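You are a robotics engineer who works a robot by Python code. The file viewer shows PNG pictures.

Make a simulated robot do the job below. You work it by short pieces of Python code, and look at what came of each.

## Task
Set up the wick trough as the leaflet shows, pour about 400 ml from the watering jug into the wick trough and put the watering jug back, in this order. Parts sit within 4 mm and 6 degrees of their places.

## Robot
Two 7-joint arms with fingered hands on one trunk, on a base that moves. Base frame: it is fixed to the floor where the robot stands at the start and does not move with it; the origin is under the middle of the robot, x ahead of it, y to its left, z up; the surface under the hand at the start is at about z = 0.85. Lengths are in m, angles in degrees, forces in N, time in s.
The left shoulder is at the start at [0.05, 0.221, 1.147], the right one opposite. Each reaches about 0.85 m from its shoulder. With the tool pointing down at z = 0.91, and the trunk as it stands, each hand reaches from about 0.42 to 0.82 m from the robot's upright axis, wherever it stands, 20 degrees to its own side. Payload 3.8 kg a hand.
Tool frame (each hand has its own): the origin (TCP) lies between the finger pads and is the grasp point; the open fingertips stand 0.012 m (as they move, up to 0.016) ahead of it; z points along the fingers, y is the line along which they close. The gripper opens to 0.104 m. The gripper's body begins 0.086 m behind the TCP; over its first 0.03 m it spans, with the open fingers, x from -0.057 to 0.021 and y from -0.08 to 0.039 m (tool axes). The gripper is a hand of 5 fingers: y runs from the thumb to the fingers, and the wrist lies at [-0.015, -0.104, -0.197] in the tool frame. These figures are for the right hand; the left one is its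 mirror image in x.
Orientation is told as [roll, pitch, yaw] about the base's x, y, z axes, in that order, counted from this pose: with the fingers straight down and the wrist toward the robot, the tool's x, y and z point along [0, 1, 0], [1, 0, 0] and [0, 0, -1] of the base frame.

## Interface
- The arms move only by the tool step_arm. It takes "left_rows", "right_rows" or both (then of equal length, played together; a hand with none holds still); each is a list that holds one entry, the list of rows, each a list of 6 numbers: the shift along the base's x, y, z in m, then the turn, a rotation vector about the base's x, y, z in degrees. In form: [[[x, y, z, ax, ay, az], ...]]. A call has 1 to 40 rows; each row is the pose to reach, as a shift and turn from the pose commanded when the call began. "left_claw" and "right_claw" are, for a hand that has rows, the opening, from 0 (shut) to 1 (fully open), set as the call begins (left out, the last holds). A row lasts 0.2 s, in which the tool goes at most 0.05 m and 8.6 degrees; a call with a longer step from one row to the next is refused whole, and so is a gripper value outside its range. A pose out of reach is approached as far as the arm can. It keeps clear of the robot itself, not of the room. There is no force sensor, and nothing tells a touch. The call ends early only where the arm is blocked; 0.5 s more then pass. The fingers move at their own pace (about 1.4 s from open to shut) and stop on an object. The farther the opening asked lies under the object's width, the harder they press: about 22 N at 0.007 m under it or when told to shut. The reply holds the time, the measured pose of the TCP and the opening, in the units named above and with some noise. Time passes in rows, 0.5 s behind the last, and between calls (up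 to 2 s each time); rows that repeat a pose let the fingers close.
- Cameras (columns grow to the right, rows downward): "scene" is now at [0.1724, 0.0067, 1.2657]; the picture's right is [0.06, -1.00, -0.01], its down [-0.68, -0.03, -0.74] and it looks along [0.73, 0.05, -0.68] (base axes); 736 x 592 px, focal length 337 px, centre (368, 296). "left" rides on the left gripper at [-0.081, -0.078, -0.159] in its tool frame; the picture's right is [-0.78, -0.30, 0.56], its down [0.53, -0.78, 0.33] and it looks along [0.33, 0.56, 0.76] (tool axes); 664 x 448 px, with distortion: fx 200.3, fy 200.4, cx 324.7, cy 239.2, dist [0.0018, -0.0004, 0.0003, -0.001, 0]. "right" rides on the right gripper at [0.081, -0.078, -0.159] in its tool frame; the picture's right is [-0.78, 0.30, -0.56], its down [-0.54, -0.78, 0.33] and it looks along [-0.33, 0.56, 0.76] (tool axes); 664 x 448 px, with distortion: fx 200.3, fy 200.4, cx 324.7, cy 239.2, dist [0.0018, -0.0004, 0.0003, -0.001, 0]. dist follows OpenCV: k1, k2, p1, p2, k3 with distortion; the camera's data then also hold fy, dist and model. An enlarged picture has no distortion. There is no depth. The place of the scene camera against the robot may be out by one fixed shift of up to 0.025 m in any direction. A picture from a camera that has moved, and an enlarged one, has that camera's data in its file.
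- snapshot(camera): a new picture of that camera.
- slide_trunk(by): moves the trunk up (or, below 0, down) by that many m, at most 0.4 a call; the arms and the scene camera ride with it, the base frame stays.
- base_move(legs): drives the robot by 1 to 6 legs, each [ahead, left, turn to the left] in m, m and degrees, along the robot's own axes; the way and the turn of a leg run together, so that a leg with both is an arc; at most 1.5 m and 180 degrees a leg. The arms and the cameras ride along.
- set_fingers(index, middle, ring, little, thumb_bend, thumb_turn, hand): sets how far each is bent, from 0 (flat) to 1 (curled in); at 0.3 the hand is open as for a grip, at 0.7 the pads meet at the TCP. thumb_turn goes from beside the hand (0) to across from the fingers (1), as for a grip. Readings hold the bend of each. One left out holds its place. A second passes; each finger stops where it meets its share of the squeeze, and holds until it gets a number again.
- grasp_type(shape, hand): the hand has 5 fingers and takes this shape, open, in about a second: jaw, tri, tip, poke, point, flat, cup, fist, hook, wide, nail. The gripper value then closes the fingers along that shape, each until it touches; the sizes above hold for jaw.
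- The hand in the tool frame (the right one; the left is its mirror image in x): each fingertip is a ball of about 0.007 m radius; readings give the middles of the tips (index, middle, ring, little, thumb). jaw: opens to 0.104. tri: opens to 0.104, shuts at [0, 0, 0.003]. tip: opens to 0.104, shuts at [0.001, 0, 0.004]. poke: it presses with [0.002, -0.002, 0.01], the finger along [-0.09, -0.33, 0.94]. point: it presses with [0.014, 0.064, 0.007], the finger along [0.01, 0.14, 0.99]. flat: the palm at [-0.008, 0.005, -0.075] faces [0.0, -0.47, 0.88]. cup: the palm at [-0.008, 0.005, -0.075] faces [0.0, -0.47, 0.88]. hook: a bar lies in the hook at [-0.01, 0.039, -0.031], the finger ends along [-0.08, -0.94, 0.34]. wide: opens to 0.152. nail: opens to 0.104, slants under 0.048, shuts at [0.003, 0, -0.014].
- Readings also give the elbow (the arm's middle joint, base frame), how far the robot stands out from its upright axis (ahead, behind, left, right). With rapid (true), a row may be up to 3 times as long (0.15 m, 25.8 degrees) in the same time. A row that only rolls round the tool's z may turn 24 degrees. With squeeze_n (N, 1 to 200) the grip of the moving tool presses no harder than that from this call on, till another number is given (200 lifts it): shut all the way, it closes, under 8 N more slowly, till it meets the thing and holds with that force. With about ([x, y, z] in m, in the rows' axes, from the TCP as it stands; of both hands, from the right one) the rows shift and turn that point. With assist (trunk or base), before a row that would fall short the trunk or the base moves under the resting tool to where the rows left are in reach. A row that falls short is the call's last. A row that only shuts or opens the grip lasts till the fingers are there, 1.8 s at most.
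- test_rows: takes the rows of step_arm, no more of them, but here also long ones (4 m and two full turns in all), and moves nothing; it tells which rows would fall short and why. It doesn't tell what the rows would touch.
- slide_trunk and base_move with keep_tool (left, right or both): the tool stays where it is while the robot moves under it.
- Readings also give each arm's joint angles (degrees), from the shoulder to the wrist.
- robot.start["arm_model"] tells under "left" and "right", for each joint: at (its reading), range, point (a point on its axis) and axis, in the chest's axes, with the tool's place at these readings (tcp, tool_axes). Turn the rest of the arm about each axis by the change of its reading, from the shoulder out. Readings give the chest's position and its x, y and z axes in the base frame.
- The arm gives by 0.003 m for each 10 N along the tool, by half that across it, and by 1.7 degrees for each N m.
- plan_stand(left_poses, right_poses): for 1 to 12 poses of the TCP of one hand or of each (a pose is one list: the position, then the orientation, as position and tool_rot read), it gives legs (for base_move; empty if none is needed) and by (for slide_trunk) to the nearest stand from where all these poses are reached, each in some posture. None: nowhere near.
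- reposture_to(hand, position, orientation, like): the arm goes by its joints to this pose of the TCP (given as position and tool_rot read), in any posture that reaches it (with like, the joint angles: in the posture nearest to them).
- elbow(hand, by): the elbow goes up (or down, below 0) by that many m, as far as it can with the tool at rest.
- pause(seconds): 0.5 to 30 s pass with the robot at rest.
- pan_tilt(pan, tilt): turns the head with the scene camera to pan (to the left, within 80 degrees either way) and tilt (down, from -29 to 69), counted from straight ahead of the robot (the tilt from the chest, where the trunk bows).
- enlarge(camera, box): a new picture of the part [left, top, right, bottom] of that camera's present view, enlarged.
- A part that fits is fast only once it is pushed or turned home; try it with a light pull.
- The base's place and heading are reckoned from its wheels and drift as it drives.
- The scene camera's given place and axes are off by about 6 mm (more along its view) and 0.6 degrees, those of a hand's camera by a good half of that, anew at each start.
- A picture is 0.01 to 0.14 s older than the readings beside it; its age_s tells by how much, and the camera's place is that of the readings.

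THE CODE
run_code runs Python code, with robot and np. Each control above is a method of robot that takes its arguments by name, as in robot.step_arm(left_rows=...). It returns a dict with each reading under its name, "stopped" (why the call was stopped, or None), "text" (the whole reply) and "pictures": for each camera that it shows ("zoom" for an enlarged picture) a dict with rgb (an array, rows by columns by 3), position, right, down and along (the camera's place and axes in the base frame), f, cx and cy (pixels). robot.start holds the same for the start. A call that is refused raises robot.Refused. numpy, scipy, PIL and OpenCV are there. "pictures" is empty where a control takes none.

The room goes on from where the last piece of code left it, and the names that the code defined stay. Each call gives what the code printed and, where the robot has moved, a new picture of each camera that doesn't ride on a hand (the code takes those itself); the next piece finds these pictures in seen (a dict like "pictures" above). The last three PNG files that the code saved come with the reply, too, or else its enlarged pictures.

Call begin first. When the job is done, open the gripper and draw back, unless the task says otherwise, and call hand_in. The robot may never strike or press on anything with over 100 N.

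Request:
begin()

```text
The code runs in /workdir/runs/start0.
clock: 0.0
left_position: [0.4259, 0.1911, 1.2038]
left_tool_rot: [0.0, -0.1, 0.0]
left_width: 0.1036
left_shape: jaw
left_bend: [0.3, 0.3, 0.3, 0.3, 0.3, 0.97]
left_fingertips: [[-0.0051, 0.0572, 0.0031], [0.0109, 0.0587, 0.0043], [0.0277, 0.0606, 0.0001], [0.0431, 0.0578, -0.0189], [0.0003, -0.0592, 0.0013]]
left_joint angles: [101.0, 51.1, -43.8, 117.6, 78.9, -115.2, 55.5]
left_elbow: [0.2475, 0.4361, 1.1768]
right_position: [0.4783, -0.1346, 1.2835]
right_tool_rot: [0.0, -0.1, 0.1]
right_width: 0.1033
right_shape: jaw
right_bend: [0.3, 0.3, 0.3, 0.3, 0.3, 0.97]
right_fingertips: [[0.0063, 0.058, 0.0032], [-0.0108, 0.0594, 0.0042], [-0.0282, 0.0595, -0.0001], [-0.0432, 0.0567, -0.0191], [-0.0009, -0.0588, 0.0015]]
right_joint angles: [117.6, 34.5, -55.0, 93.3, -104.3, 114.9, -128.8]
right_elbow: [0.2859, -0.3667, 1.2494]
trunk travel left (down, up): [-0.225, 0.231]
robot x, y, heading: [-0.0001, 0.0026, 0.2]
stands out: [0.554, 0.316, 0.514, 0.446]
chest position: [0.011, 0.0005, 1.1524]
chest axes: [[0.99, 0.0, -0.1411], [0.0, 1.0, 0.0], [0.1411, 0.0, 0.99]]
head pan, tilt: [3.4, 34.5]
at 0 s; pictures: scene
```

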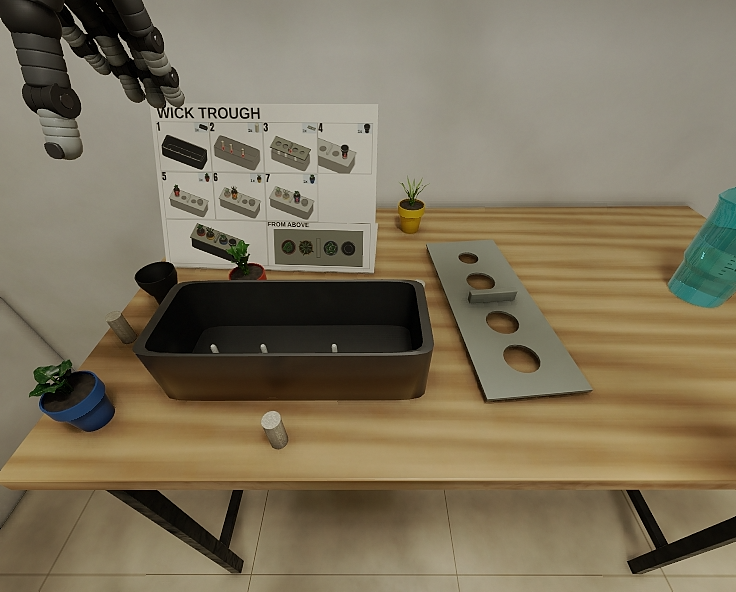

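```python
from PIL import Image
def save(p,name):
    Image.fromarray(np.asarray(p['rgb']).astype(np.uint8)).save(name)
r=robot.enlarge(camera='scene',box=[145,95,385,280]); save(r['pictures']['zoom'],'a.png')
r=robot.enlarge(camera='scene',box=[150,115,270,220]); save(r['pictures']['zoom'],'b.png')
r=robot.enlarge(camera='scene',box=[260,115,380,220]); save(r['pictures']['zoom'],'c.png')
print(r['text'])
print(robot.start.keys())
print(robot.start['arm_model'])
print({k:v for k,v in robot.start['pictures']['scene'].items() if k!='rgb'})
```

```text
5.64 times; it has an f, cx and cy of its own
dict_keys(['stopped', 'text', 'clock', 'left_position', 'left_tool_rot', 'left_width', 'left_shape', 'left_bend', 'left_fingertips', 'left_joint angles', 'left_elbow', 'right_position', 'right_tool_rot', 'right_width', 'right_shape', 'right_bend', 'right_fingertips', 'right_joint angles', 'right_elbow', 'trunk travel left (down, up)', 'robot x, y, heading', 'stands out', 'chest position', 'chest axes', 'head pan, tilt', 'pictures', 'arm_model'])
{'left': {'at': [100.99, 51.09, -43.8, 117.65, 78.86, -115.17, 55.54], 'range': [[-66.0, 170.0], [-23.0, 147.0], [-147.0, 147.0], [2.0, 144.0], [-164.0, 164.0], [-115.0, 115.0], [-172.0, 172.0]], 'point': [[0.0397, 0.152, 0.0002], [0.0397, 0.2211, 0.0002], [0.0937, 0.2892, 0.0107], [0.2313, 0.4354, 0.0592], [0.2591, 0.3715, 0.1431], [0.2725, 0.2051, 0.291], [0.3115, 0.2051, 0.2521]], 'axis': [[0.0, -1.0, 0.0], [-0.1908, 0.0, 0.9816], [-0.6166, -0.7781, -0.1199], [0.6834, -0.4533, -0.5723], [-0.0602, 0.7462, -0.663], [-0.5819, -0.5659, -0.5841], [-0.7085, 0.0, 0.7057]], 'slides': [False, False, False, False, False, False, False], 'tcp': [0.4038, 0.1901, 0.1104], 'tool_axes': [[0.0, 1.0, 0.0], [0.99, 0.0, 0.1411], [0.1411, 0.0, -0.99]]}, 'right':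 {'at': [117.62, 34.48, -54.98, 93.3, -104.25, 114.95, -128.81], 'range': [[-66.0, 170.0], [-23.0, 147.0], [-147.0, 147.0], [2.0, 144.0], [-164.0, 164.0], [-115.0, 115.0], [-172.0, 172.0]], 'point': [[0.0397, -0.1521, 0.0002], [0.0397, -0.2211, 0.0002], [0.1036, -0.2707, 0.0337], [0.2572, -0.3665, 0.1333], [0.2897, -0.3079, 0.2193], [0.3125, -0.1503, 0.3755], [0.3515, -0.1503, 0.3366]], 'axis': [[0.0, -1.0, 0.0], [0.4639, 0.0, -0.8859], [0.7303, -0.5661, 0.3823], [-0.6677, -0.473, 0.5748], [0.1023, 0.7066, 0.7002], [-0.5503, 0.6266, -0.5519], [0.7082, 0.0002, -0.706]], 'slides': [False, False, False, False, False, False, False], 'tcp': [0.4437, -0.1353, 0.1949], 'tool_axes': [[-0.0002, 1.0, 0.0], [0.99, 0.0002, 0.1408], [0.1408, 0.0, -0.99]]}}
{'position': array([0.1724, 0.0067, 1.2657]), 'right': array([ 0.0582, -0.9983, -0.0083]), 'down': array([-0.6758, -0.0333, -0.7363]), 'along': array([ 0.7347,  0.0484, -0.6766]), 'f': 337.0, 'cx': 368.0, 'cy': 296.0, 'age_s': 0.106}
at 0 s; pictures: a.png, b.png, c.png
```

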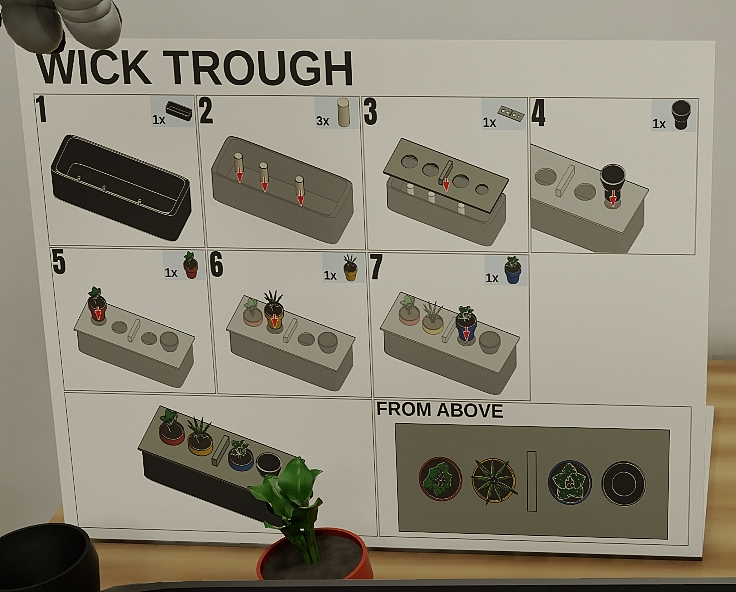

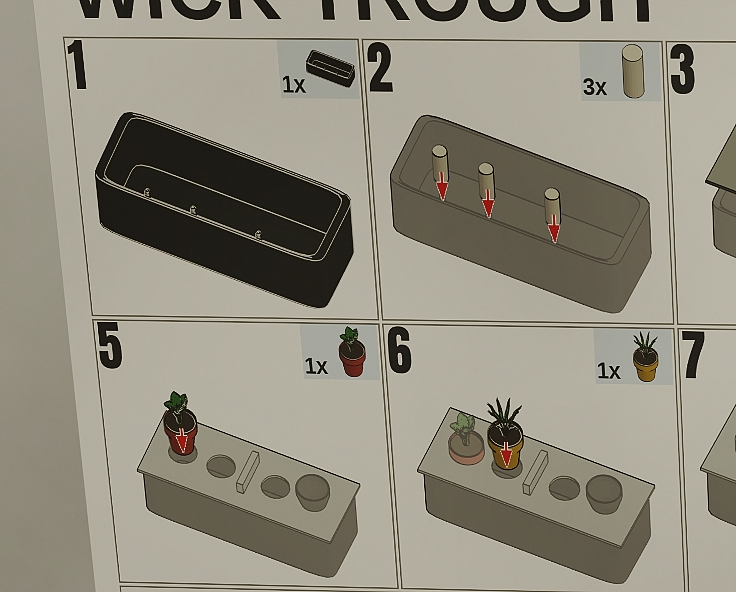

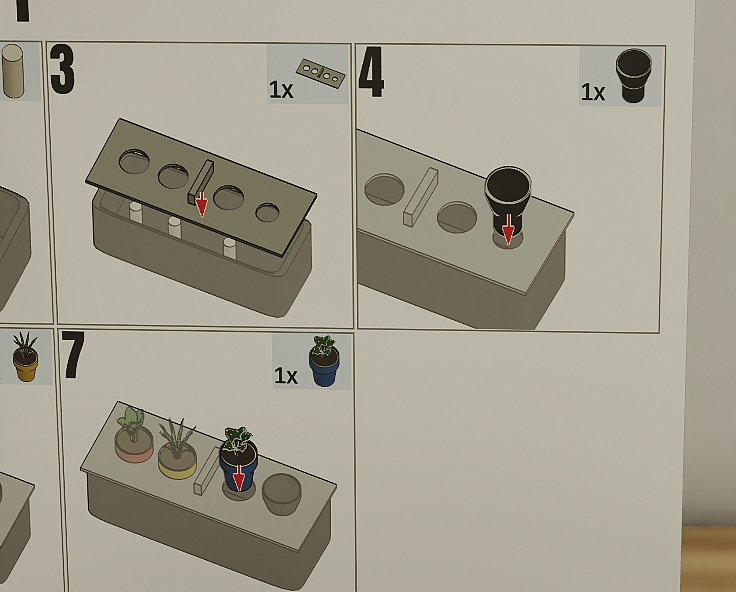

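```python
P={}
P['s0']=robot.start['pictures']['scene']
r=robot.pan_tilt(pan=-35,tilt=35); r=robot.snapshot(camera='scene'); P['sR']=r['pictures']['scene']; save(P['sR'],'a.png')
r=robot.pan_tilt(pan=30,tilt=40); r=robot.snapshot(camera='scene'); P['sL']=r['pictures']['scene']; save(P['sL'],'b.png')
r=robot.snapshot(camera='left'); P['l0']=r['pictures']['left']; save(P['l0'],'c.png')
print({k:v for k,v in P['l0'].items() if k!='rgb'})
print(r['text'])
```

```text
{'position': array([0.348 , 0.1089, 1.3633]), 'right': array([-0.2944, -0.7768, -0.5567]), 'down': array([-0.7766,  0.5339, -0.3344]), 'along': array([ 0.557 ,  0.3339, -0.7605]), 'f': 200.3, 'cx': 324.7, 'cy': 239.2, 'fy': 200.4, 'dist': array([ 0.0018, -0.0004,  0.0003, -0.001 ,  0.    ]), 'model': 'radial', 'age_s': 0.099}
taken
at 3 s; pictures: scene, a.png, b.png, c.png
```

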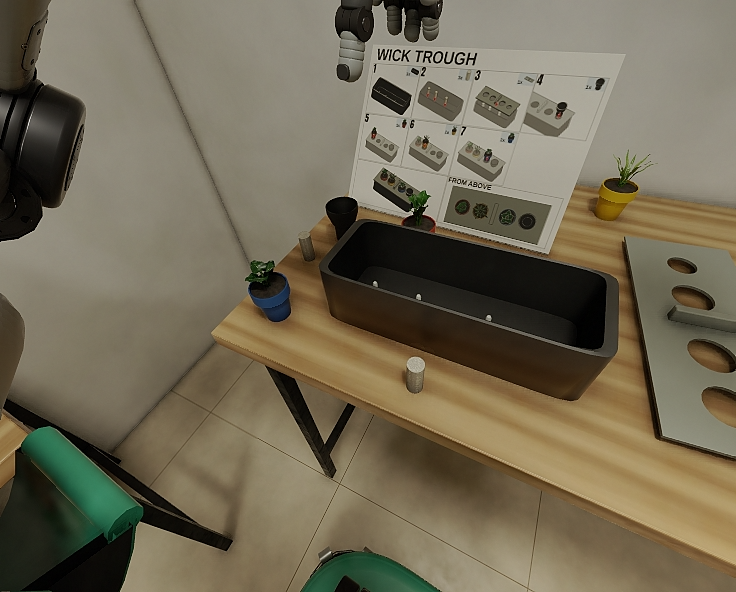

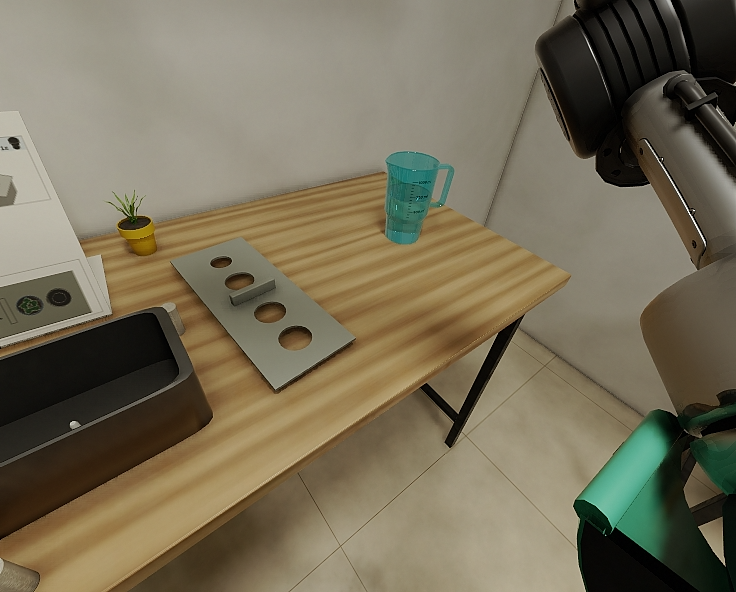

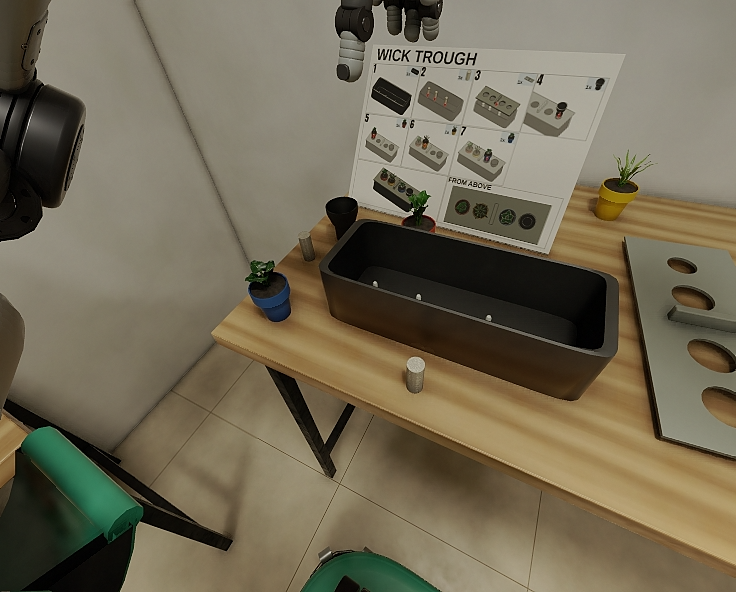

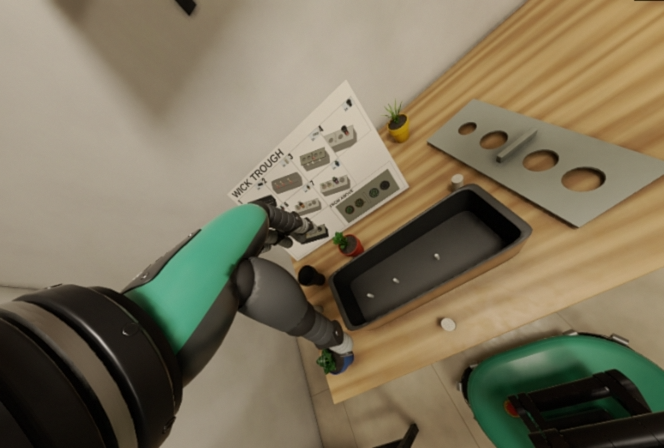

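```python
import cv2
from scipy.spatial.transform import Rotation as Rot
np.set_printoptions(precision=4,suppress=True,linewidth=150)
def ray(p,u,v):
    fx=p['f']; fy=p.get('fy',fx)
    x=(u-p['cx'])/fx; y=(v-p['cy'])/fy
    if 'dist' in p and p['dist'] is not None:
        K=np.array([[fx,0,p['cx']],[0,fy,p['cy']],[0,0,1.]])
        x,y=cv2.undistortPoints(np.array([[[u,v]]],float),K,np.array(p['dist'],float))[0,0]
    d=x*np.array(p['right'])+y*np.array(p['down'])+np.array(p['along'])
    return np.array(p['position']),d/np.linalg.norm(d)
def onz(p,u,v,z):
    o,d=ray(p,u,v); return o+d*(z-o[2])/d[2]
def proj(p,X):
    X=np.atleast_2d(X)-np.array(p['position'])
    c=np.stack([X@p['right'],X@p['down'],X@p['along']],1)
    fx=p['f']; fy=p.get('fy',fx)
    if 'dist' in p and p['dist'] is not None:
        K=np.array([[fx,0,p['cx']],[0,fy,p['cy']],[0,0,1.]])
        return cv2.projectPoints(c,np.zeros(3),np.zeros(3),K,np.array(p['dist'],float))[0][:,0]
    return np.stack([p['cx']+fx*c[:,0]/c[:,2],p['cy']+fy*c[:,1]/c[:,2]],1)
def tri(obs):
    A=np.zeros((3,3));b=np.zeros(3)
    rs=[ray(*o) for o in obs]
    for o,d in rs:
        M=np.eye(3)-np.outer(d,d);A+=M;b+=M@o
    X=np.linalg.solve(A,b)
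    return X,[float(np.linalg.norm(np.cross(X-o,d))) for o,d in rs]
def snap(c,name=None,key=None):
    p=robot.snapshot(camera=c)['pictures'][c]
    if name: save(p,name)
    if key: P[key]=p
    return p
def zoom(c,box,name=None,key=None):
    p=robot.enlarge(camera=c,box=[int(b) for b in box])['pictures']['zoom']
    if name: save(p,name)
    if key: P[key]=p
    return p
robot.pan_tilt(pan=10,tilt=45)
r=robot.slide_trunk(by=0.2); print(r['text'])
snap('scene','a.png','s1')
snap('right','b.png','r1')
snap('left','c.png','l1')
print({k:v for k,v in P['s1'].items() if k!='rgb'})
```

```text
clock: 7.5
left_position: [0.4264, 0.1906, 1.4029]
left_tool_rot: [-0.1, 0.2, 0.0]
left_width: 0.1036
left_shape: jaw
left_bend: [0.3, 0.3, 0.3, 0.3, 0.3, 0.97]
left_fingertips: [[-0.0051, 0.0572, 0.0031], [0.0109, 0.0587, 0.0043], [0.0277, 0.0606, 0.0001], [0.0431, 0.0578, -0.0189], [0.0003, -0.0592, 0.0013]]
left_joint angles: [88.0, 46.1, -41.3, 111.8, 70.6, -115.2, 49.9]
left_elbow: [0.2286, 0.4189, 1.3685]
right_position: [0.479, -0.135, 1.481]
right_tool_rot: [-0.1, 0.2, 0.0]
right_width: 0.1039
right_shape: jaw
right_bend: [0.3, 0.3, 0.3, 0.3, 0.3, 0.97]
right_fingertips: [[0.0063, 0.058, 0.0032], [-0.0108, 0.0594, 0.0042], [-0.0282, 0.0595, -0.0001], [-0.0432, 0.0567, -0.0191], [-0.0009, -0.0588, 0.0015]]
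right_joint angles: [114.1, 34.6, -64.9, 86.5, -102.2, 106.8, -132.3]
right_elbow: [0.2405, -0.3619, 1.4699]
trunk travel left (down, up): [-0.425, 0.031]
robot x, y, heading: [-0.0001, 0.0026, 0.2]
stands out: [0.555, 0.316, 0.497, 0.443]
chest position: [-0.0285, 0.0008, 1.3547]
chest axes: [[1.0, 0.0, -0.0043], [0.0, 1.0, -0.0001], [0.0043, 0.0001, 1.0]]
head pan, tilt: [10.1, 44.9]
{'position': array([0.1039, 0.0182, 1.4681]), 'right': array([ 0.1755, -0.9845, -0.0007]), 'down': array([-0.6981, -0.124 , -0.7052]), 'along': array([ 0.6942,  0.1243, -0.709 ]), 'f': 337.0, 'cx': 368.0, 'cy': 296.0, 'age_s': 0.124}
at 8 s; pictures: scene, a.png, b.png, c.png
```

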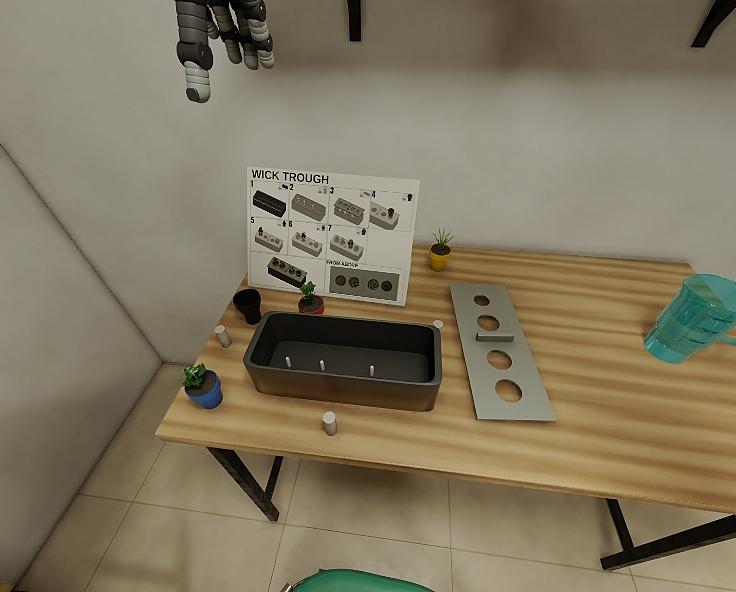

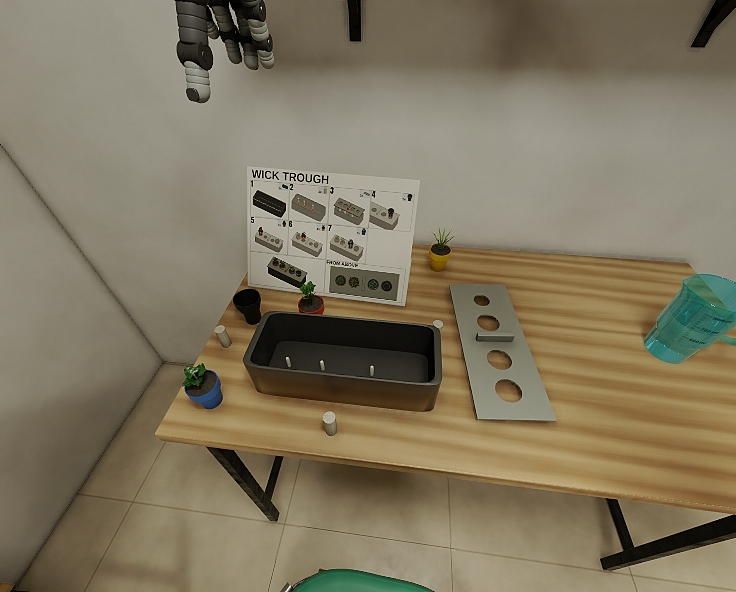

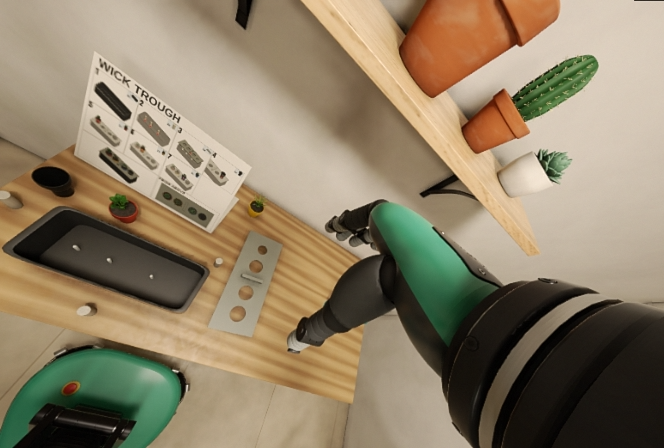

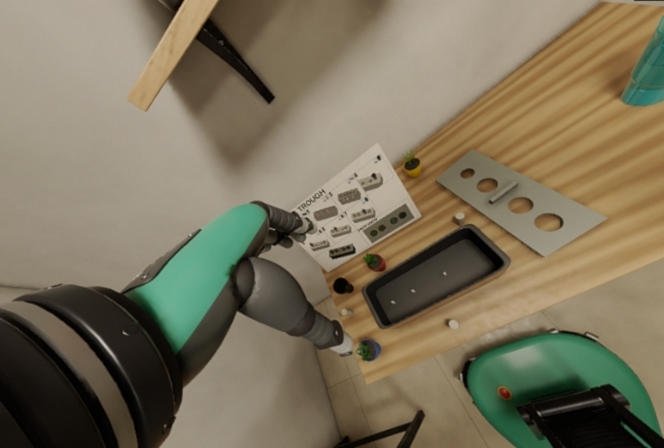

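```python
zoom('scene',[170,265,370,425],'a.png','z1a')
zoom('scene',[300,290,500,450],'b.png','z1b')
zoom('scene',[400,220,650,430],'c.png','z1c')
print(tri([(P['r1'],539,254),(P['l1'],146,110)]))
for k in ['z1a','z1b','z1c']: print({a:v for a,v in P[k].items() if a in('f','cx','cy')},P[k]['rgb'].shape)
```

```text
(array([0.3076, 0.0818, 1.6119]), [0.04939231048934053, 0.049392310489340285])
{'f': 1240.3, 'cx': 728.6, 'cy': 115.7} (592, 736, 3)
{'f': 1240.3, 'cx': 250.2, 'cy': 23.7} (592, 736, 3)
{'f': 950.1, 'cx': -74.6, 'cy': 214.2} (592, 736, 3)
at 8 s; pictures: a.png, b.png, c.png
```

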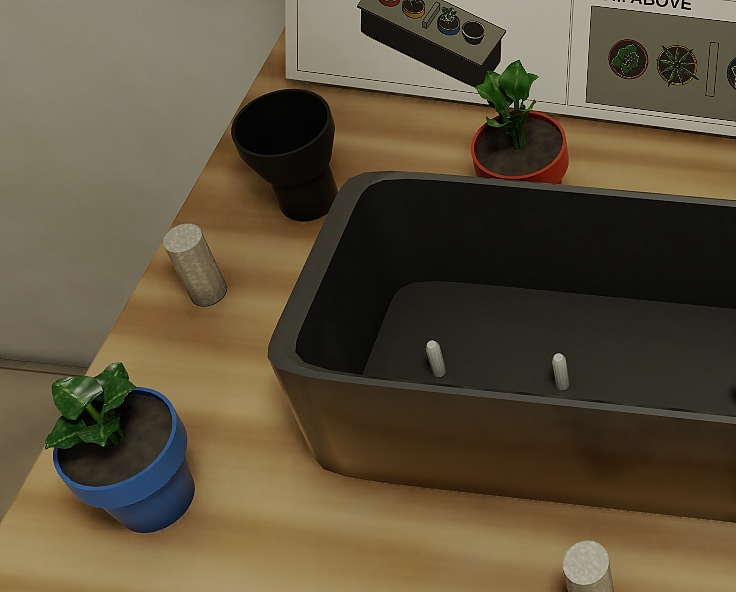

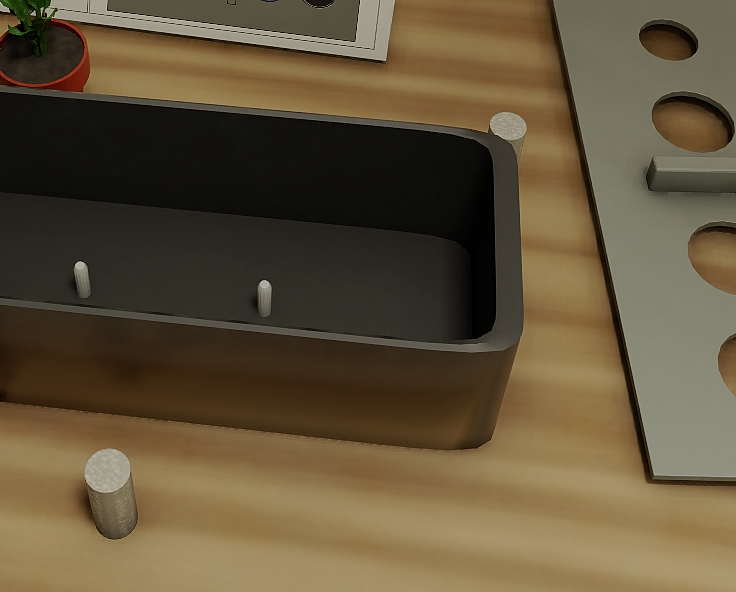

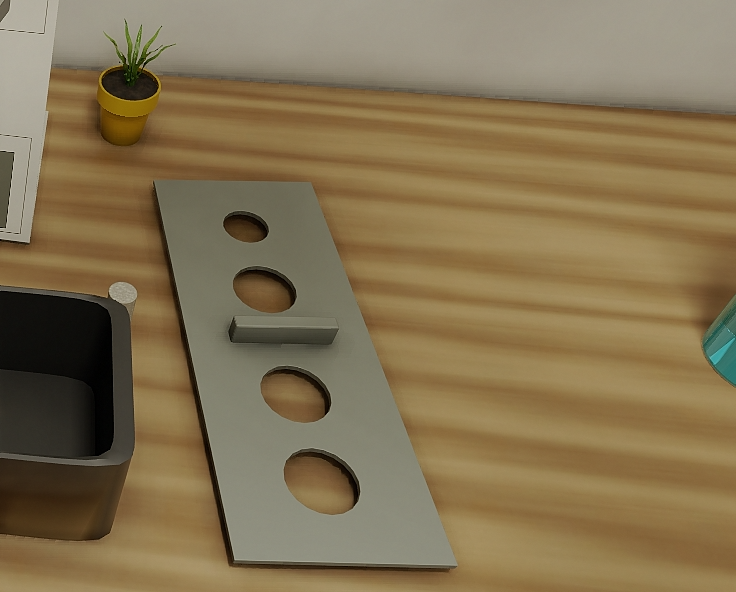

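```python
pts={
'peg1top':[('s0',213,345),('z1a',432,343),('sL',375,282),('l0',368,294)],
'peg2top':[('s0',263,345),('z1a',559,356),('z1b',81,264),('sL',418,295),('l0',394,279)],
'peg3top':[('s0',334,345),('z1b',264,283),('sL',488,316),('l0',436,255)],
'wickAtop':[('s0',271,419),('z1b',107,469),('sL',415,364),('l0',448,324),('r1',84,311)],
'wickBtop':[('s0',114,316),('z1a',183,238),('sL',304,234)],
'wickCtop':[('z1b',507,125),('z1c',122,292),('sR',168,307),('l0',457,179),('r1',219,261)],
'lidNL':[('s0',486,399),('z1c',233,562),('sR',275,388),('l0',578,225)],
'lidNR':[('s0',592,389),('z1c',457,565),('sR',356,339),('l1',607,218)],
'lidFL':[('s0',426,242),('z1c',154,181),('sR',170,261),('l0',427,142)],
'lidFR':[('s0',494,240),('z1c',312,182),('sR',243,237),('l0',472,99)],
'tableNL':[('s1',155,434),('sL',211,334),('l0',333,403),('l1',366,384)],
}
for k,o in pts.items():
    X,e=tri([(P[a],u,v) for a,u,v in o]); print(k,X,np.round(e,4))
for n,k,u,v,z in [('wickAbot','z1b',116,520,.85),('wickBbot','z1a',208,291,.85),('bluebot','z1a',155,495,.85),('funbot','z1a',307,198,.85),('yelbot','z1c',123,132,.85),('jug','sR',402,235,.85),('tableNR','sR',572,275,.85),('tableFR','sR',385,172,.85),('leafletL','s1',247,286,.85),('leafletR','s1',406,305,.85)]:
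    print(n,onz(P[k],u,v,z))
print(tri([(P['s1'],247,166),(P['s0'],149,104),(P['sL'],373,45)]),tri([(P['s1'],420,180),(P['s0'],378,104),(P['sL'],627,54)]))
robot.pan_tilt(pan=0,tilt=-5); snap('scene','a.png','sU')
robot.pan_tilt(pan=70,tilt=45); snap('scene','b.png','sLL')
robot.pan_tilt(pan=-70,tilt=45); snap('scene','c.png','sRR')
robot.pan_tilt(pan=-35,tilt=40)
```

```text
peg1top [0.4928 0.2696 0.8551] [0.0015 0.0059 0.0023 0.0028]
peg2top [0.4956 0.1914 0.8552] [0.0018 0.0041 0.0042 0.0035 0.0033]
peg3top [0.4999 0.0819 0.8586] [0.0004 0.0039 0.0026 0.0015]
wickAtop [0.3628 0.1384 0.8846] [0.0009 0.0034 0.0013 0.0036 0.0037]
wickBtop [0.5014 0.4124 0.9054] [0.0018 0.001  0.0019]
wickCtop [ 0.6169 -0.0486  0.887 ] [0.0023 0.0024 0.0022 0.0062 0.0048]
lidNL [ 0.4333 -0.1409  0.8345] [0.0009 0.0045 0.0017 0.0034]
lidNR [ 0.4508 -0.287   0.8399] [0.0056 0.0009 0.0027 0.0073]
lidFL [ 0.8027 -0.0802  0.8468] [0.0043 0.0055 0.0014 0.0029]
lidFR [ 0.846  -0.2384  0.8308] [0.0036 0.0057 0.0003 0.0034]
tableNL [0.3014 0.4872 0.8097] [0.0079 0.0006 0.0064 0.001 ]
wickAbot [0.3508 0.1312 0.85  ]
wickBbot [0.5029 0.4158 0.85  ]
bluebot [0.3711 0.3804 0.85  ]
funbot [0.5851 0.3869 0.85  ]
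yelbot [ 0.8583 -0.0483  0.85  ]
jug [ 0.6575 -0.5556  0.85  ]
tableNR [ 0.354  -0.7895  0.85  ]
tableFR [ 0.9832 -0.7492  0.85  ]
leafletL [0.6897 0.4509 0.85  ]
leafletR [0.6943 0.0267 0.85  ]
(array([0.8406, 0.449 , 1.1107]), [0.0006662911809350347, 0.0004114407765002346, 0.0007914609123931545]) (array([0.8338, 0.0295, 1.1142]), [0.00017138789834790489, 0.000604651577944591, 0.0005472626263829919])
at 15 s; pictures: scene, a.png, b.png, c.png
```

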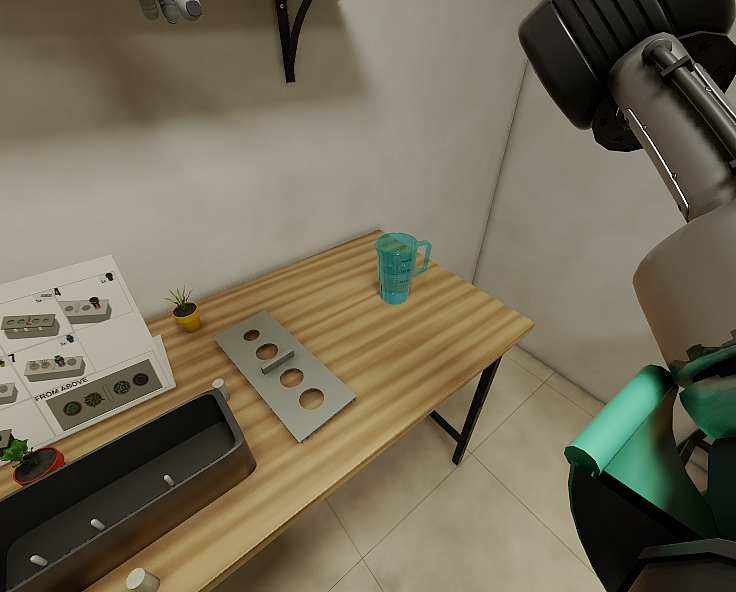

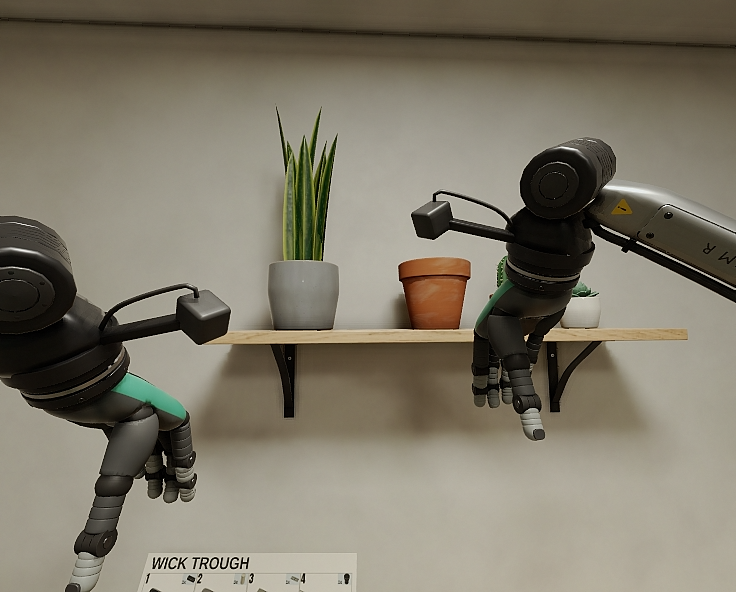

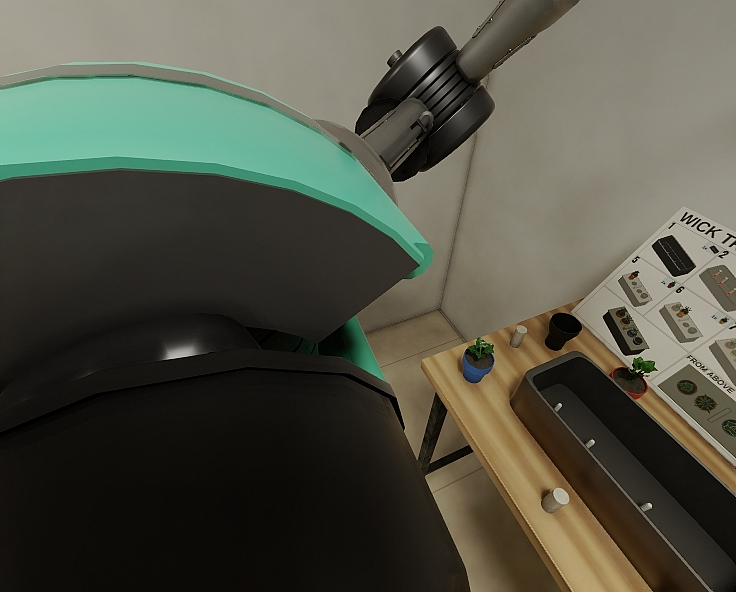

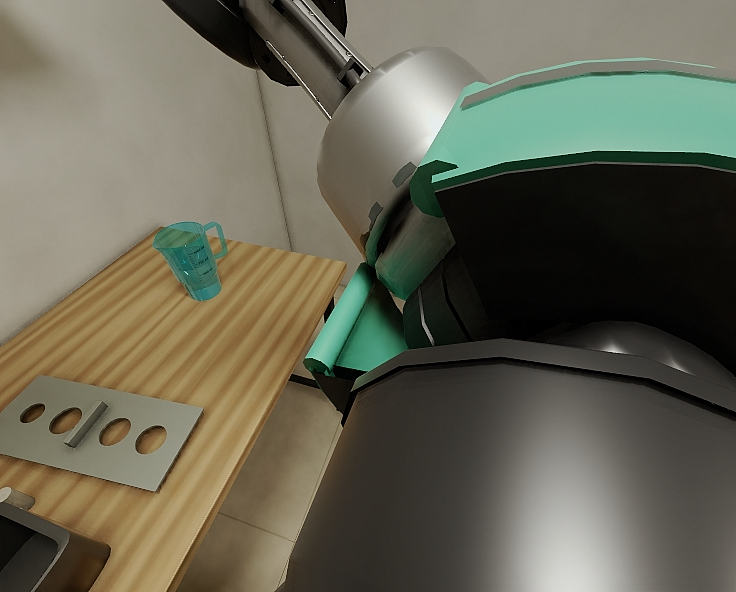

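```python
snap('scene',None,'sR2')
zoom('scene',[350,215,460,315],'a.png','zjug1')
print('legfoot',onz(P['sL'],228,547,0), onz(P['sL'],25,432,0.83), onz(P['l0'],415,425,0),onz(P['l1'],420,412,0))
print('tablefootL',onz(P['s1'],275,519,0),'tablefootR',onz(P['s1'],605,566,0))
print('shelf',tri([(P['sU'],688,330),(P['r1'],539,254)]), tri([(P['sU'],289,417),(P['s1'],355,41),(P['l1'],271,101)]))
zoom('left',[330,200,530,350],'b.png','zl1')
zoom('right',[0,160,290,340],'c.png','zr1')
```

```text
legfoot [0.0133 0.5778 0.    ] [0.057  0.5741 0.83  ] [0.0438 0.6016 0.    ] [0.0401 0.618  0.    ]
tablefootL [0.3335 0.4103 0.    ] tablefootR [ 0.4015 -0.7506  0.    ]
shelf (array([ 0.7784, -0.617 ,  1.5562]), [0.0047463135398104666, 0.004746313539810604]) (array([1.0318, 0.2118, 1.3323]), [0.004955147074252723, 0.002687405586801707, 0.0024804859442372684])
at 15 s; pictures: a.png, b.png, c.png
```

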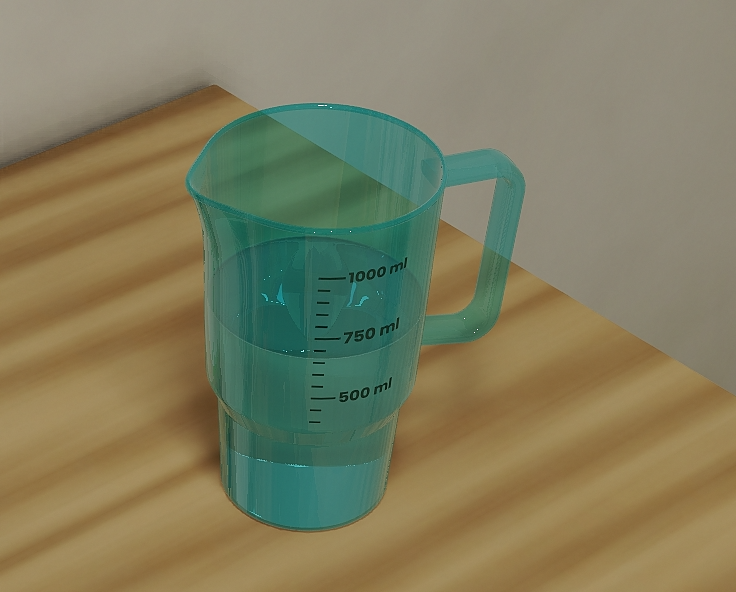

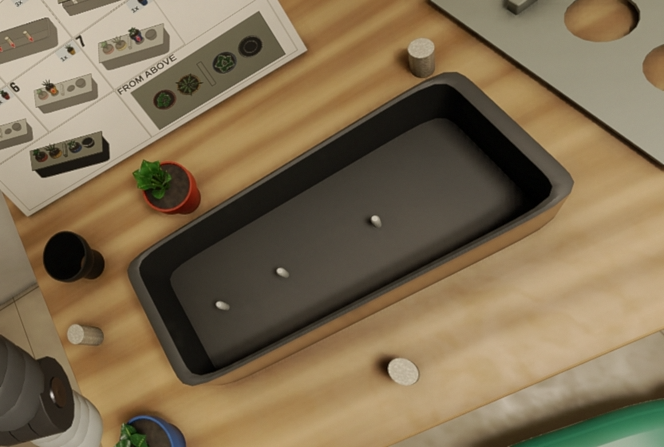

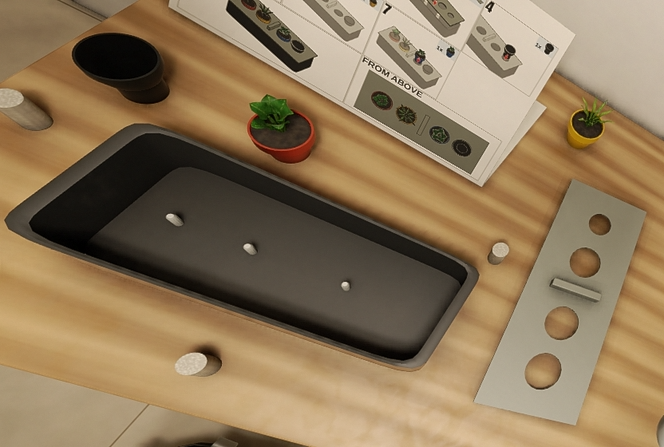

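```python
R0=np.array([[0,1,0],[1,0,0],[0,0,-1.]]).T
def Rof(rpy): return Rot.from_euler('xyz',rpy,degrees=True).as_matrix()@R0
def rpyof(R): return Rot.from_matrix(R@R0.T).as_euler('xyz',degrees=True)
ST={}
def upd(r):
    if 'left_position' in r: ST.clear(); ST.update({k:v for k,v in r.items() if k!='pictures'})
    return r
r=upd(robot.pause(seconds=0.5))
def pose(h): return np.array(ST[h+'_position'],float),Rof(ST[h+'_tool_rot'])
def mkrows(p0,Ra,way,v=0.03,w=6.0):
    rows=[];pc,Rc=p0,Ra
    for p,R in way:
        p=np.array(p,float)
        rv=Rot.from_matrix(R@Rc.T).as_rotvec()
        n=max(1,int(np.ceil(max(np.linalg.norm(p-pc)/v,np.degrees(np.linalg.norm(rv))/w)-1e-6)))
        for i in range(1,n+1):
            pi=pc+(p-pc)*i/n; Ri=Rot.from_rotvec(rv*i/n).as_matrix()@Rc
            rows.append([float(a) for a in list(pi-p0)+list(Rot.from_matrix(Ri@Ra.T).as_rotvec(degrees=True))])
        pc,Rc=p,R
    return rows
def test(h,way):
    p0,Ra=pose(h)
    rows=[[float(a) for a in list(np.array(p)-p0)+list(Rot.from_matrix(R@Ra.T).as_rotvec(degrees=True))] for p,R in way]
    return robot.test_rows(**{h+'_rows':[rows]})
AM=robot.start['arm_model']
def fk(h,q,chest=None,full=False):
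    m=AM[h];T=np.eye(4);pts=[]
    for i in range(7):
        a=np.array(m['axis'][i]);a/=np.linalg.norm(a);pt=np.array(m['point'][i])
        pts.append(T[:3,:3]@pt+T[:3,3])
        Ri=Rot.from_rotvec(a*np.radians(q[i]-m['at'][i])).as_matrix()
        Ti=np.eye(4);Ti[:3,:3]=Ri;Ti[:3,3]=pt-Ri@pt
        T=T@Ti
    p=T[:3,:3]@np.array(m['tcp'])+T[:3,3];R=T[:3,:3]@np.array(m['tool_axes']).T
    cp,cR=chest if chest is not None else (np.array(ST['chest position']),np.array(ST['chest axes']).T)
    if full: return cp+cR@p,cR@R,np.array([cp+cR@x for x in pts])
    return cp+cR@p,cR@R
for h in ['left','right']:
    p,R,pp=fk(h,ST[h+'_joint angles'],full=True);print(h,p,rpyof(R),ST[h+'_position']);print(pp)
print(test('left',[([0.42,0.19,1.1],Rof([0,0,0])),([0.365,0.138,1.0],Rof([0,0,0])),([0.365,0.138,0.875],Rof([0,0,0]))])['text'])
print(test('left',[([0.5,0.3,1.1],Rof([0,0,0])),([0.5,0.415,1.0],Rof([0,0,0])),([0.5,0.415,0.875],Rof([0,0,0]))])['text'])
print(test('right',[([0.5,-0.1,1.1],Rof([0,0,0])),([0.617,-0.048,1.0],Rof([0,0,0])),([0.617,-0.048,0.875],Rof([0,0,0]))])['text'])
```

```text
left [0.4258 0.1914 1.406 ] [-0.0157  0.1147  0.0625] [0.4261, 0.1904, 1.4034]
[[0.0107 0.1527 1.3547]
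 [0.0107 0.2218 1.3547]
 [0.0715 0.2848 1.3526]
 [0.2282 0.4182 1.3693]
 [0.2748 0.3605 1.4493]
 [0.3216 0.2064 1.6036]
 [0.3547 0.2064 1.5595]]
right [ 0.4776 -0.1345  1.4836] [-0.101   0.2558  0.0114] [0.478, -0.1345, 1.4831]
[[ 0.0107 -0.1514  1.3547]
 [ 0.0107 -0.2204  1.3547]
 [ 0.0767 -0.2699  1.3841]
 [ 0.2395 -0.3633  1.4704]
 [ 0.2973 -0.3071  1.5438]
 [ 0.3741 -0.1492  1.6813]
 [ 0.407  -0.1493  1.6372]]
every row is in reach
left fingertips at the last pose, as now bent (base frame): [[0.423, 0.132, 0.873], [0.424, 0.149, 0.872], [0.425, 0.166, 0.876], [0.422, 0.181, 0.895], [0.306, 0.138, 0.874]]
every row is in reach
left fingertips at the last pose, as now bent (base frame): [[0.558, 0.409, 0.873], [0.559, 0.426, 0.872], [0.56, 0.443, 0.876], [0.557, 0.458, 0.895], [0.441, 0.415, 0.874]]
every row is in reach
right fingertips at the last pose, as now bent (base frame): [[0.675, -0.043, 0.872], [0.676, -0.06, 0.871], [0.676, -0.077, 0.875], [0.674, -0.092, 0.894], [0.558, -0.049, 0.872]]
at 15 s; pictures: scene
```

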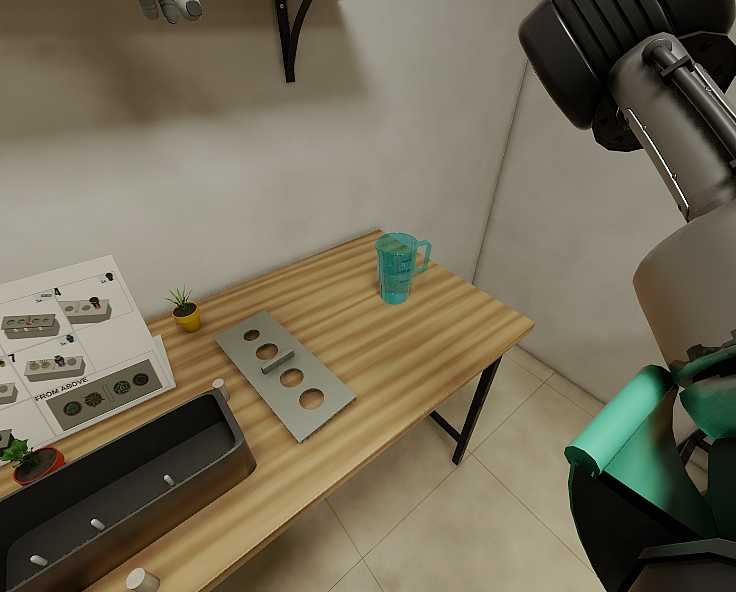

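```python
CMD={}
def sync(h=None,n=2):
    ps={'left':[],'right':[]};Rs={'left':[],'right':[]}
    for i in range(n):
        upd(robot.pause(seconds=0.5))
        for k in ps: p,R=pose(k);ps[k].append(p);Rs[k].append(R)
    for k in ([h] if h else ps):
        CMD[k]=(np.mean(ps[k],0),Rot.from_matrix(np.array(Rs[k])).mean().as_matrix())
def show(h):
    print(h,'pos',ST[h+'_position'],'rot',ST[h+'_tool_rot'],'w',ST[h+'_width'],'q',ST[h+'_joint angles'],'elb',ST[h+'_elbow'],'chest',ST['chest position'],'stopped',ST.get('stopped'))
def move(h,way,v=0.03,w=6.0,claw=None,hold=0,quiet=False,**kw):
    if isinstance(way,tuple): way=[way]
    way=[(np.array(p,float),(Rof(R) if np.shape(R)==(3,) else R)) for p,R in way]
    p0,Ra=CMD[h]
    rows=mkrows(p0,Ra,way,v,w); rows+= [rows[-1]]*hold
    base_p=np.zeros(3);base_R=np.eye(3);first=True
    for i in range(0,len(rows),40):
        ch=rows[i:i+40]
        ch2=[[float(a) for a in list(np.array(c[:3])-base_p)+list(Rot.from_matrix(Rot.from_rotvec(c[3:],degrees=True).as_matrix()@base_R.T).as_rotvec(degrees=True))] for c in ch]
        a={h+'_rows':[ch2]};a.update(kw)
        if claw is not None and first: a[h+'_claw']=float(claw)
        first=False
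        r=upd(robot.step_arm(**a))
        base_p=np.array(ch[-1][:3]);base_R=Rot.from_rotvec(ch[-1][3:],degrees=True).as_matrix()
        if r['stopped']:
            print('STOPPED',r['stopped']); print(r['text'][:600]); sync(h); show(h); return False
    CMD[h]=way[-1]
    if not quiet: show(h)
    return True
sync()
CAL=[]
def shot(c,box=None,name=None,key=None):
    p=zoom(c,box,name,key) if box is not None else snap(c,name,key)
    p['cam']=c; p['st']=dict(ST)
    return p
move('left',([0.45,0.28,1.2],[0,0,0]))
move('right',([0.45,-0.25,1.2],[0,0,0]))
upd(robot.pan_tilt(pan=10,tilt=50))
r=robot.snapshot(camera='left'); print(r.keys()); print(r['text'])
shot('left',None,'a.png');shot('right',None,'b.png')
p=shot('left',[300,100,600,400],'c.png');print({k:v for k,v in p.items() if k not in('rgb','st')})
```

```text
left pos [0.45, 0.2795, 1.201] rot [-0.1, 0.2, 0.0] w 0.1036 q [60.7, 76.5, -50.8, 123.8, 64.4, -75.9, 45.4] elb [0.0977, 0.5025, 1.3256] chest [-0.0287, 0.0003, 1.3553] stopped None
right pos [0.4504, -0.2507, 1.197] rot [-0.1, 0.1, 0.1] w 0.1039 q [86.1, 74.9, -78.0, 124.9, -114.9, 73.8, -127.6] elb [0.1168, -0.4961, 1.3521] chest [-0.028, -0.0001, 1.3545] stopped None
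dict_keys(['stopped', 'text', 'taken', 'pictures'])
taken
{'position': array([0.3707, 0.198 , 1.359 ]), 'right': array([-0.2979, -0.7761, -0.5559]), 'down': array([-0.7774,  0.5351, -0.3304]), 'along': array([ 0.5539,  0.3338, -0.7628]), 'f': 298.3, 'cx': 144.7, 'cy': 207.6, 'age_s': 0.09, 'cam': 'left'}
at 23 s; pictures: scene, a.png, b.png, c.png
```

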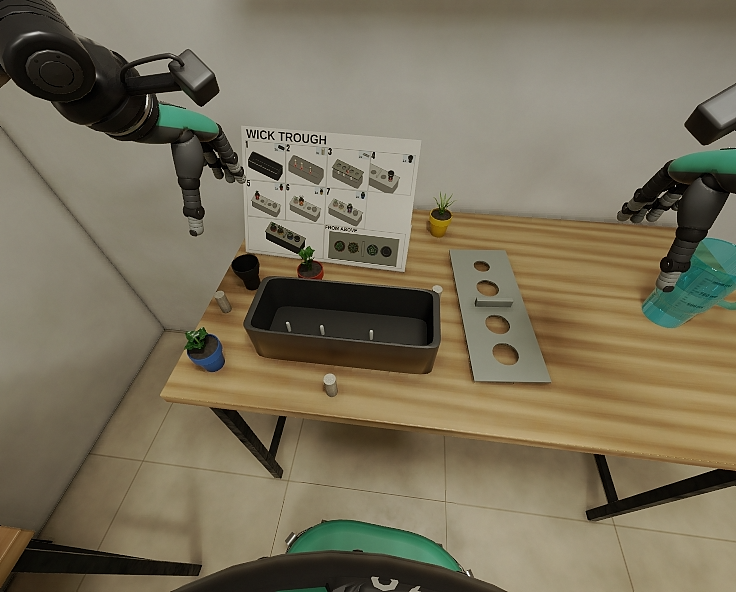

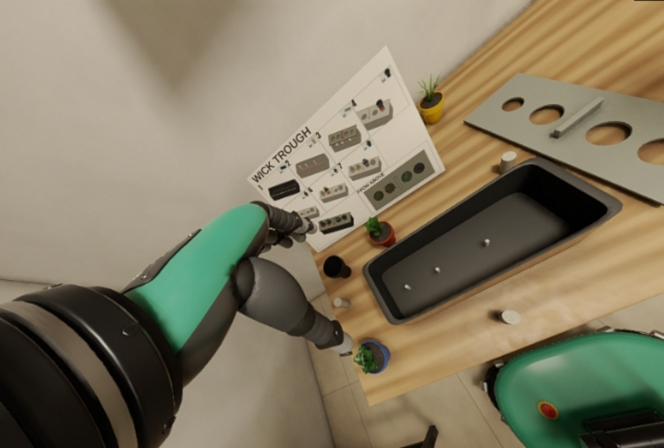

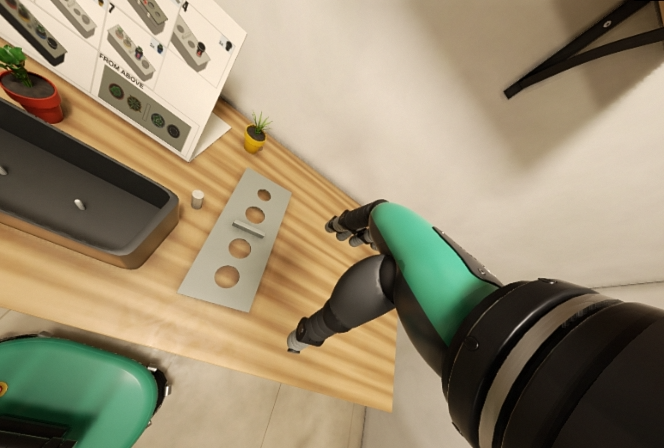

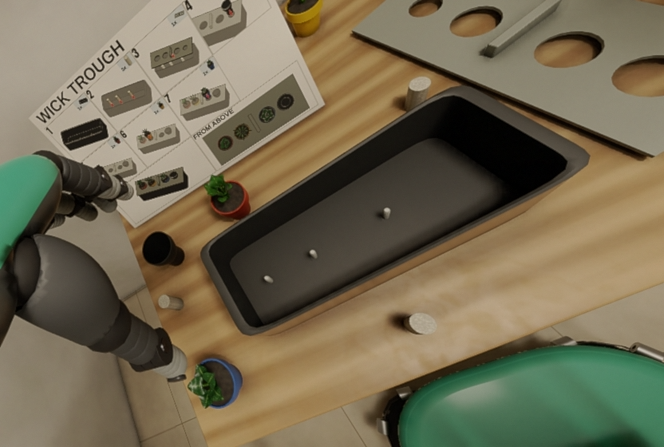

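```python
def boxfor(p,Xs,margin=8,W=None):
    H_,W_=p['rgb'].shape[:2]
    Xs=np.atleast_2d(Xs)
    if np.any((Xs-p['position'])@p['along']<0.03): return None
    uv=proj(p,Xs); l,t=uv.min(0)-margin; r_,b=uv.max(0)+margin
    l=max(0,l);t=max(0,t);r_=min(W_,r_);b=min(H_,b)
    if r_-l<20 or b-t<20: return None
    return [l,t,r_,b]
LEAF=np.array([[0.8406,0.449,1.1107],[0.8338,0.0295,1.1142],[0.705,0.027,0.835],[0.705,0.455,0.835]])
REG={'leaf':LEAF,
 'pegs':np.array([[0.47,0.30,0.83],[0.53,0.30,0.87],[0.47,0.05,0.83],[0.53,0.05,0.87]]),
 'lid':np.array([[0.4333,-0.1409,0.8345],[0.4508,-0.287,0.8399],[0.8027,-0.0802,0.8468],[0.846,-0.2384,0.8308]]),
 'front':np.array([[0.3,0.3,0.83],[0.42,0.3,0.89],[0.3,0.0,0.83],[0.42,0.0,0.89]]),
 'leftside':np.array([[0.33,0.48,0.83],[0.33,0.33,0.9],[0.66,0.48,0.9],[0.66,0.33,0.83]]),
 'wickC':np.array([[0.57,-0.1,0.83],[0.57,0.0,0.9],[0.66,0.0,0.9],[0.66,-0.1,0.83]])}
def collect(c,tag):
    f=shot(c); d={'cam':c,'tag':tag,'full':f}
    for k,X in REG.items():
        b=boxfor(f,X)
        if b is not None:
            try: d[k]=shot(c,b)
            except robot.Refused as e: print(k,e)
    CAL.append(d); return d
collect('left','L0');collect('right','R0');collect('scene','S0')
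for i,(p,o) in enumerate([([0.45,0.40,1.12],[0,0,0]),([0.50,0.42,1.08],[0,-15,25]),([0.42,0.30,1.08],[0,-20,40]),([0.45,0.15,1.1],[0,0,10]),([0.5,0.2,1.12],[10,15,-15]),([0.45,0.3,1.25],[-10,-15,30])]):
    t=test('left',[(p,Rof(o))])['text'].split('\n')[0]; print(t)
    if t.startswith('every'):
        move('left',(p,o),v=0.04,w=8); upd(robot.pause(seconds=0.5)); collect('left','L%d'%(i+1))
move('left',([0.42,0.45,1.2],[0,0,0]),v=0.04,w=8)
save(CAL[-1]['full'],'a.png');save(CAL[-3]['leaf'],'b.png');save(CAL[-3]['pegs'],'c.png')
```

```text
every row is in reach
left pos [0.4503, 0.401, 1.1216] rot [-0.1, 0.1, 0.0] w 0.1036 q [49.3, 91.8, -55.7, 114.0, 70.9, -50.1, 29.9] elb [0.0328, 0.5141, 1.3568] chest [-0.0278, 0.0003, 1.3545] stopped None
every row is in reach
left pos [0.4998, 0.4201, 1.0816] rot [-0.1, -15.0, 25.2] w 0.1036 q [43.8, 82.5, -59.3, 113.5, 26.7, -55.8, 77.8] elb [0.0671, 0.507, 1.3172] chest [-0.0285, 0.0007, 1.3527] stopped None
every row is in reach
left pos [0.4205, 0.2992, 1.0819] rot [-0.2, -20.0, 40.1] w 0.1036 q [42.5, 68.4, -65.4, 133.9, 8.2, -98.5, 100.0] elb [0.1075, 0.4851, 1.2622] chest [-0.0285, -0.001, 1.3547] stopped None
every row is in reach
left pos [0.4504, 0.1496, 1.1018] rot [0.0, 0.1, 10.0] w 0.1036 q [53.1, 50.2, -60.8, 123.7, 34.8, -90.7, 71.5] elb [0.1865, 0.4284, 1.2418] chest [-0.0287, 0.0004, 1.3558] stopped None
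every row is in reach
left pos [0.5016, 0.1995, 1.1207] rot [9.8, 14.8, -15.5] w 0.1036 q [64.7, 47.4, -61.1, 102.2, 56.2, -87.8, 27.4] elb [0.2148, 0.4197, 1.2753] chest [-0.0277, -0.0006, 1.3549] stopped None
every row is in reach
left pos [0.4492, 0.2993, 1.2506] rot [-10.1, -15.0, 30.2] w 0.1036 q [56.5, 80.1, -43.9, 135.2, 45.2, -85.1, 82.1] elb [0.0834, 0.5034, 1.3349] chest [-0.0295, 0.0002, 1.3554] stopped None
left pos [0.42, 0.4498, 1.2014] rot [0.1, 0.0, 0.0] w 0.1036 q [52.3, 102.6, -49.3, 112.9, 88.7, -54.2, 16.3] elb [-0.0099, 0.5086, 1.3933] chest [-0.029, -0.0008, 1.3537] stopped None
at 36 s; pictures: scene, a.png, b.png, c.png
```

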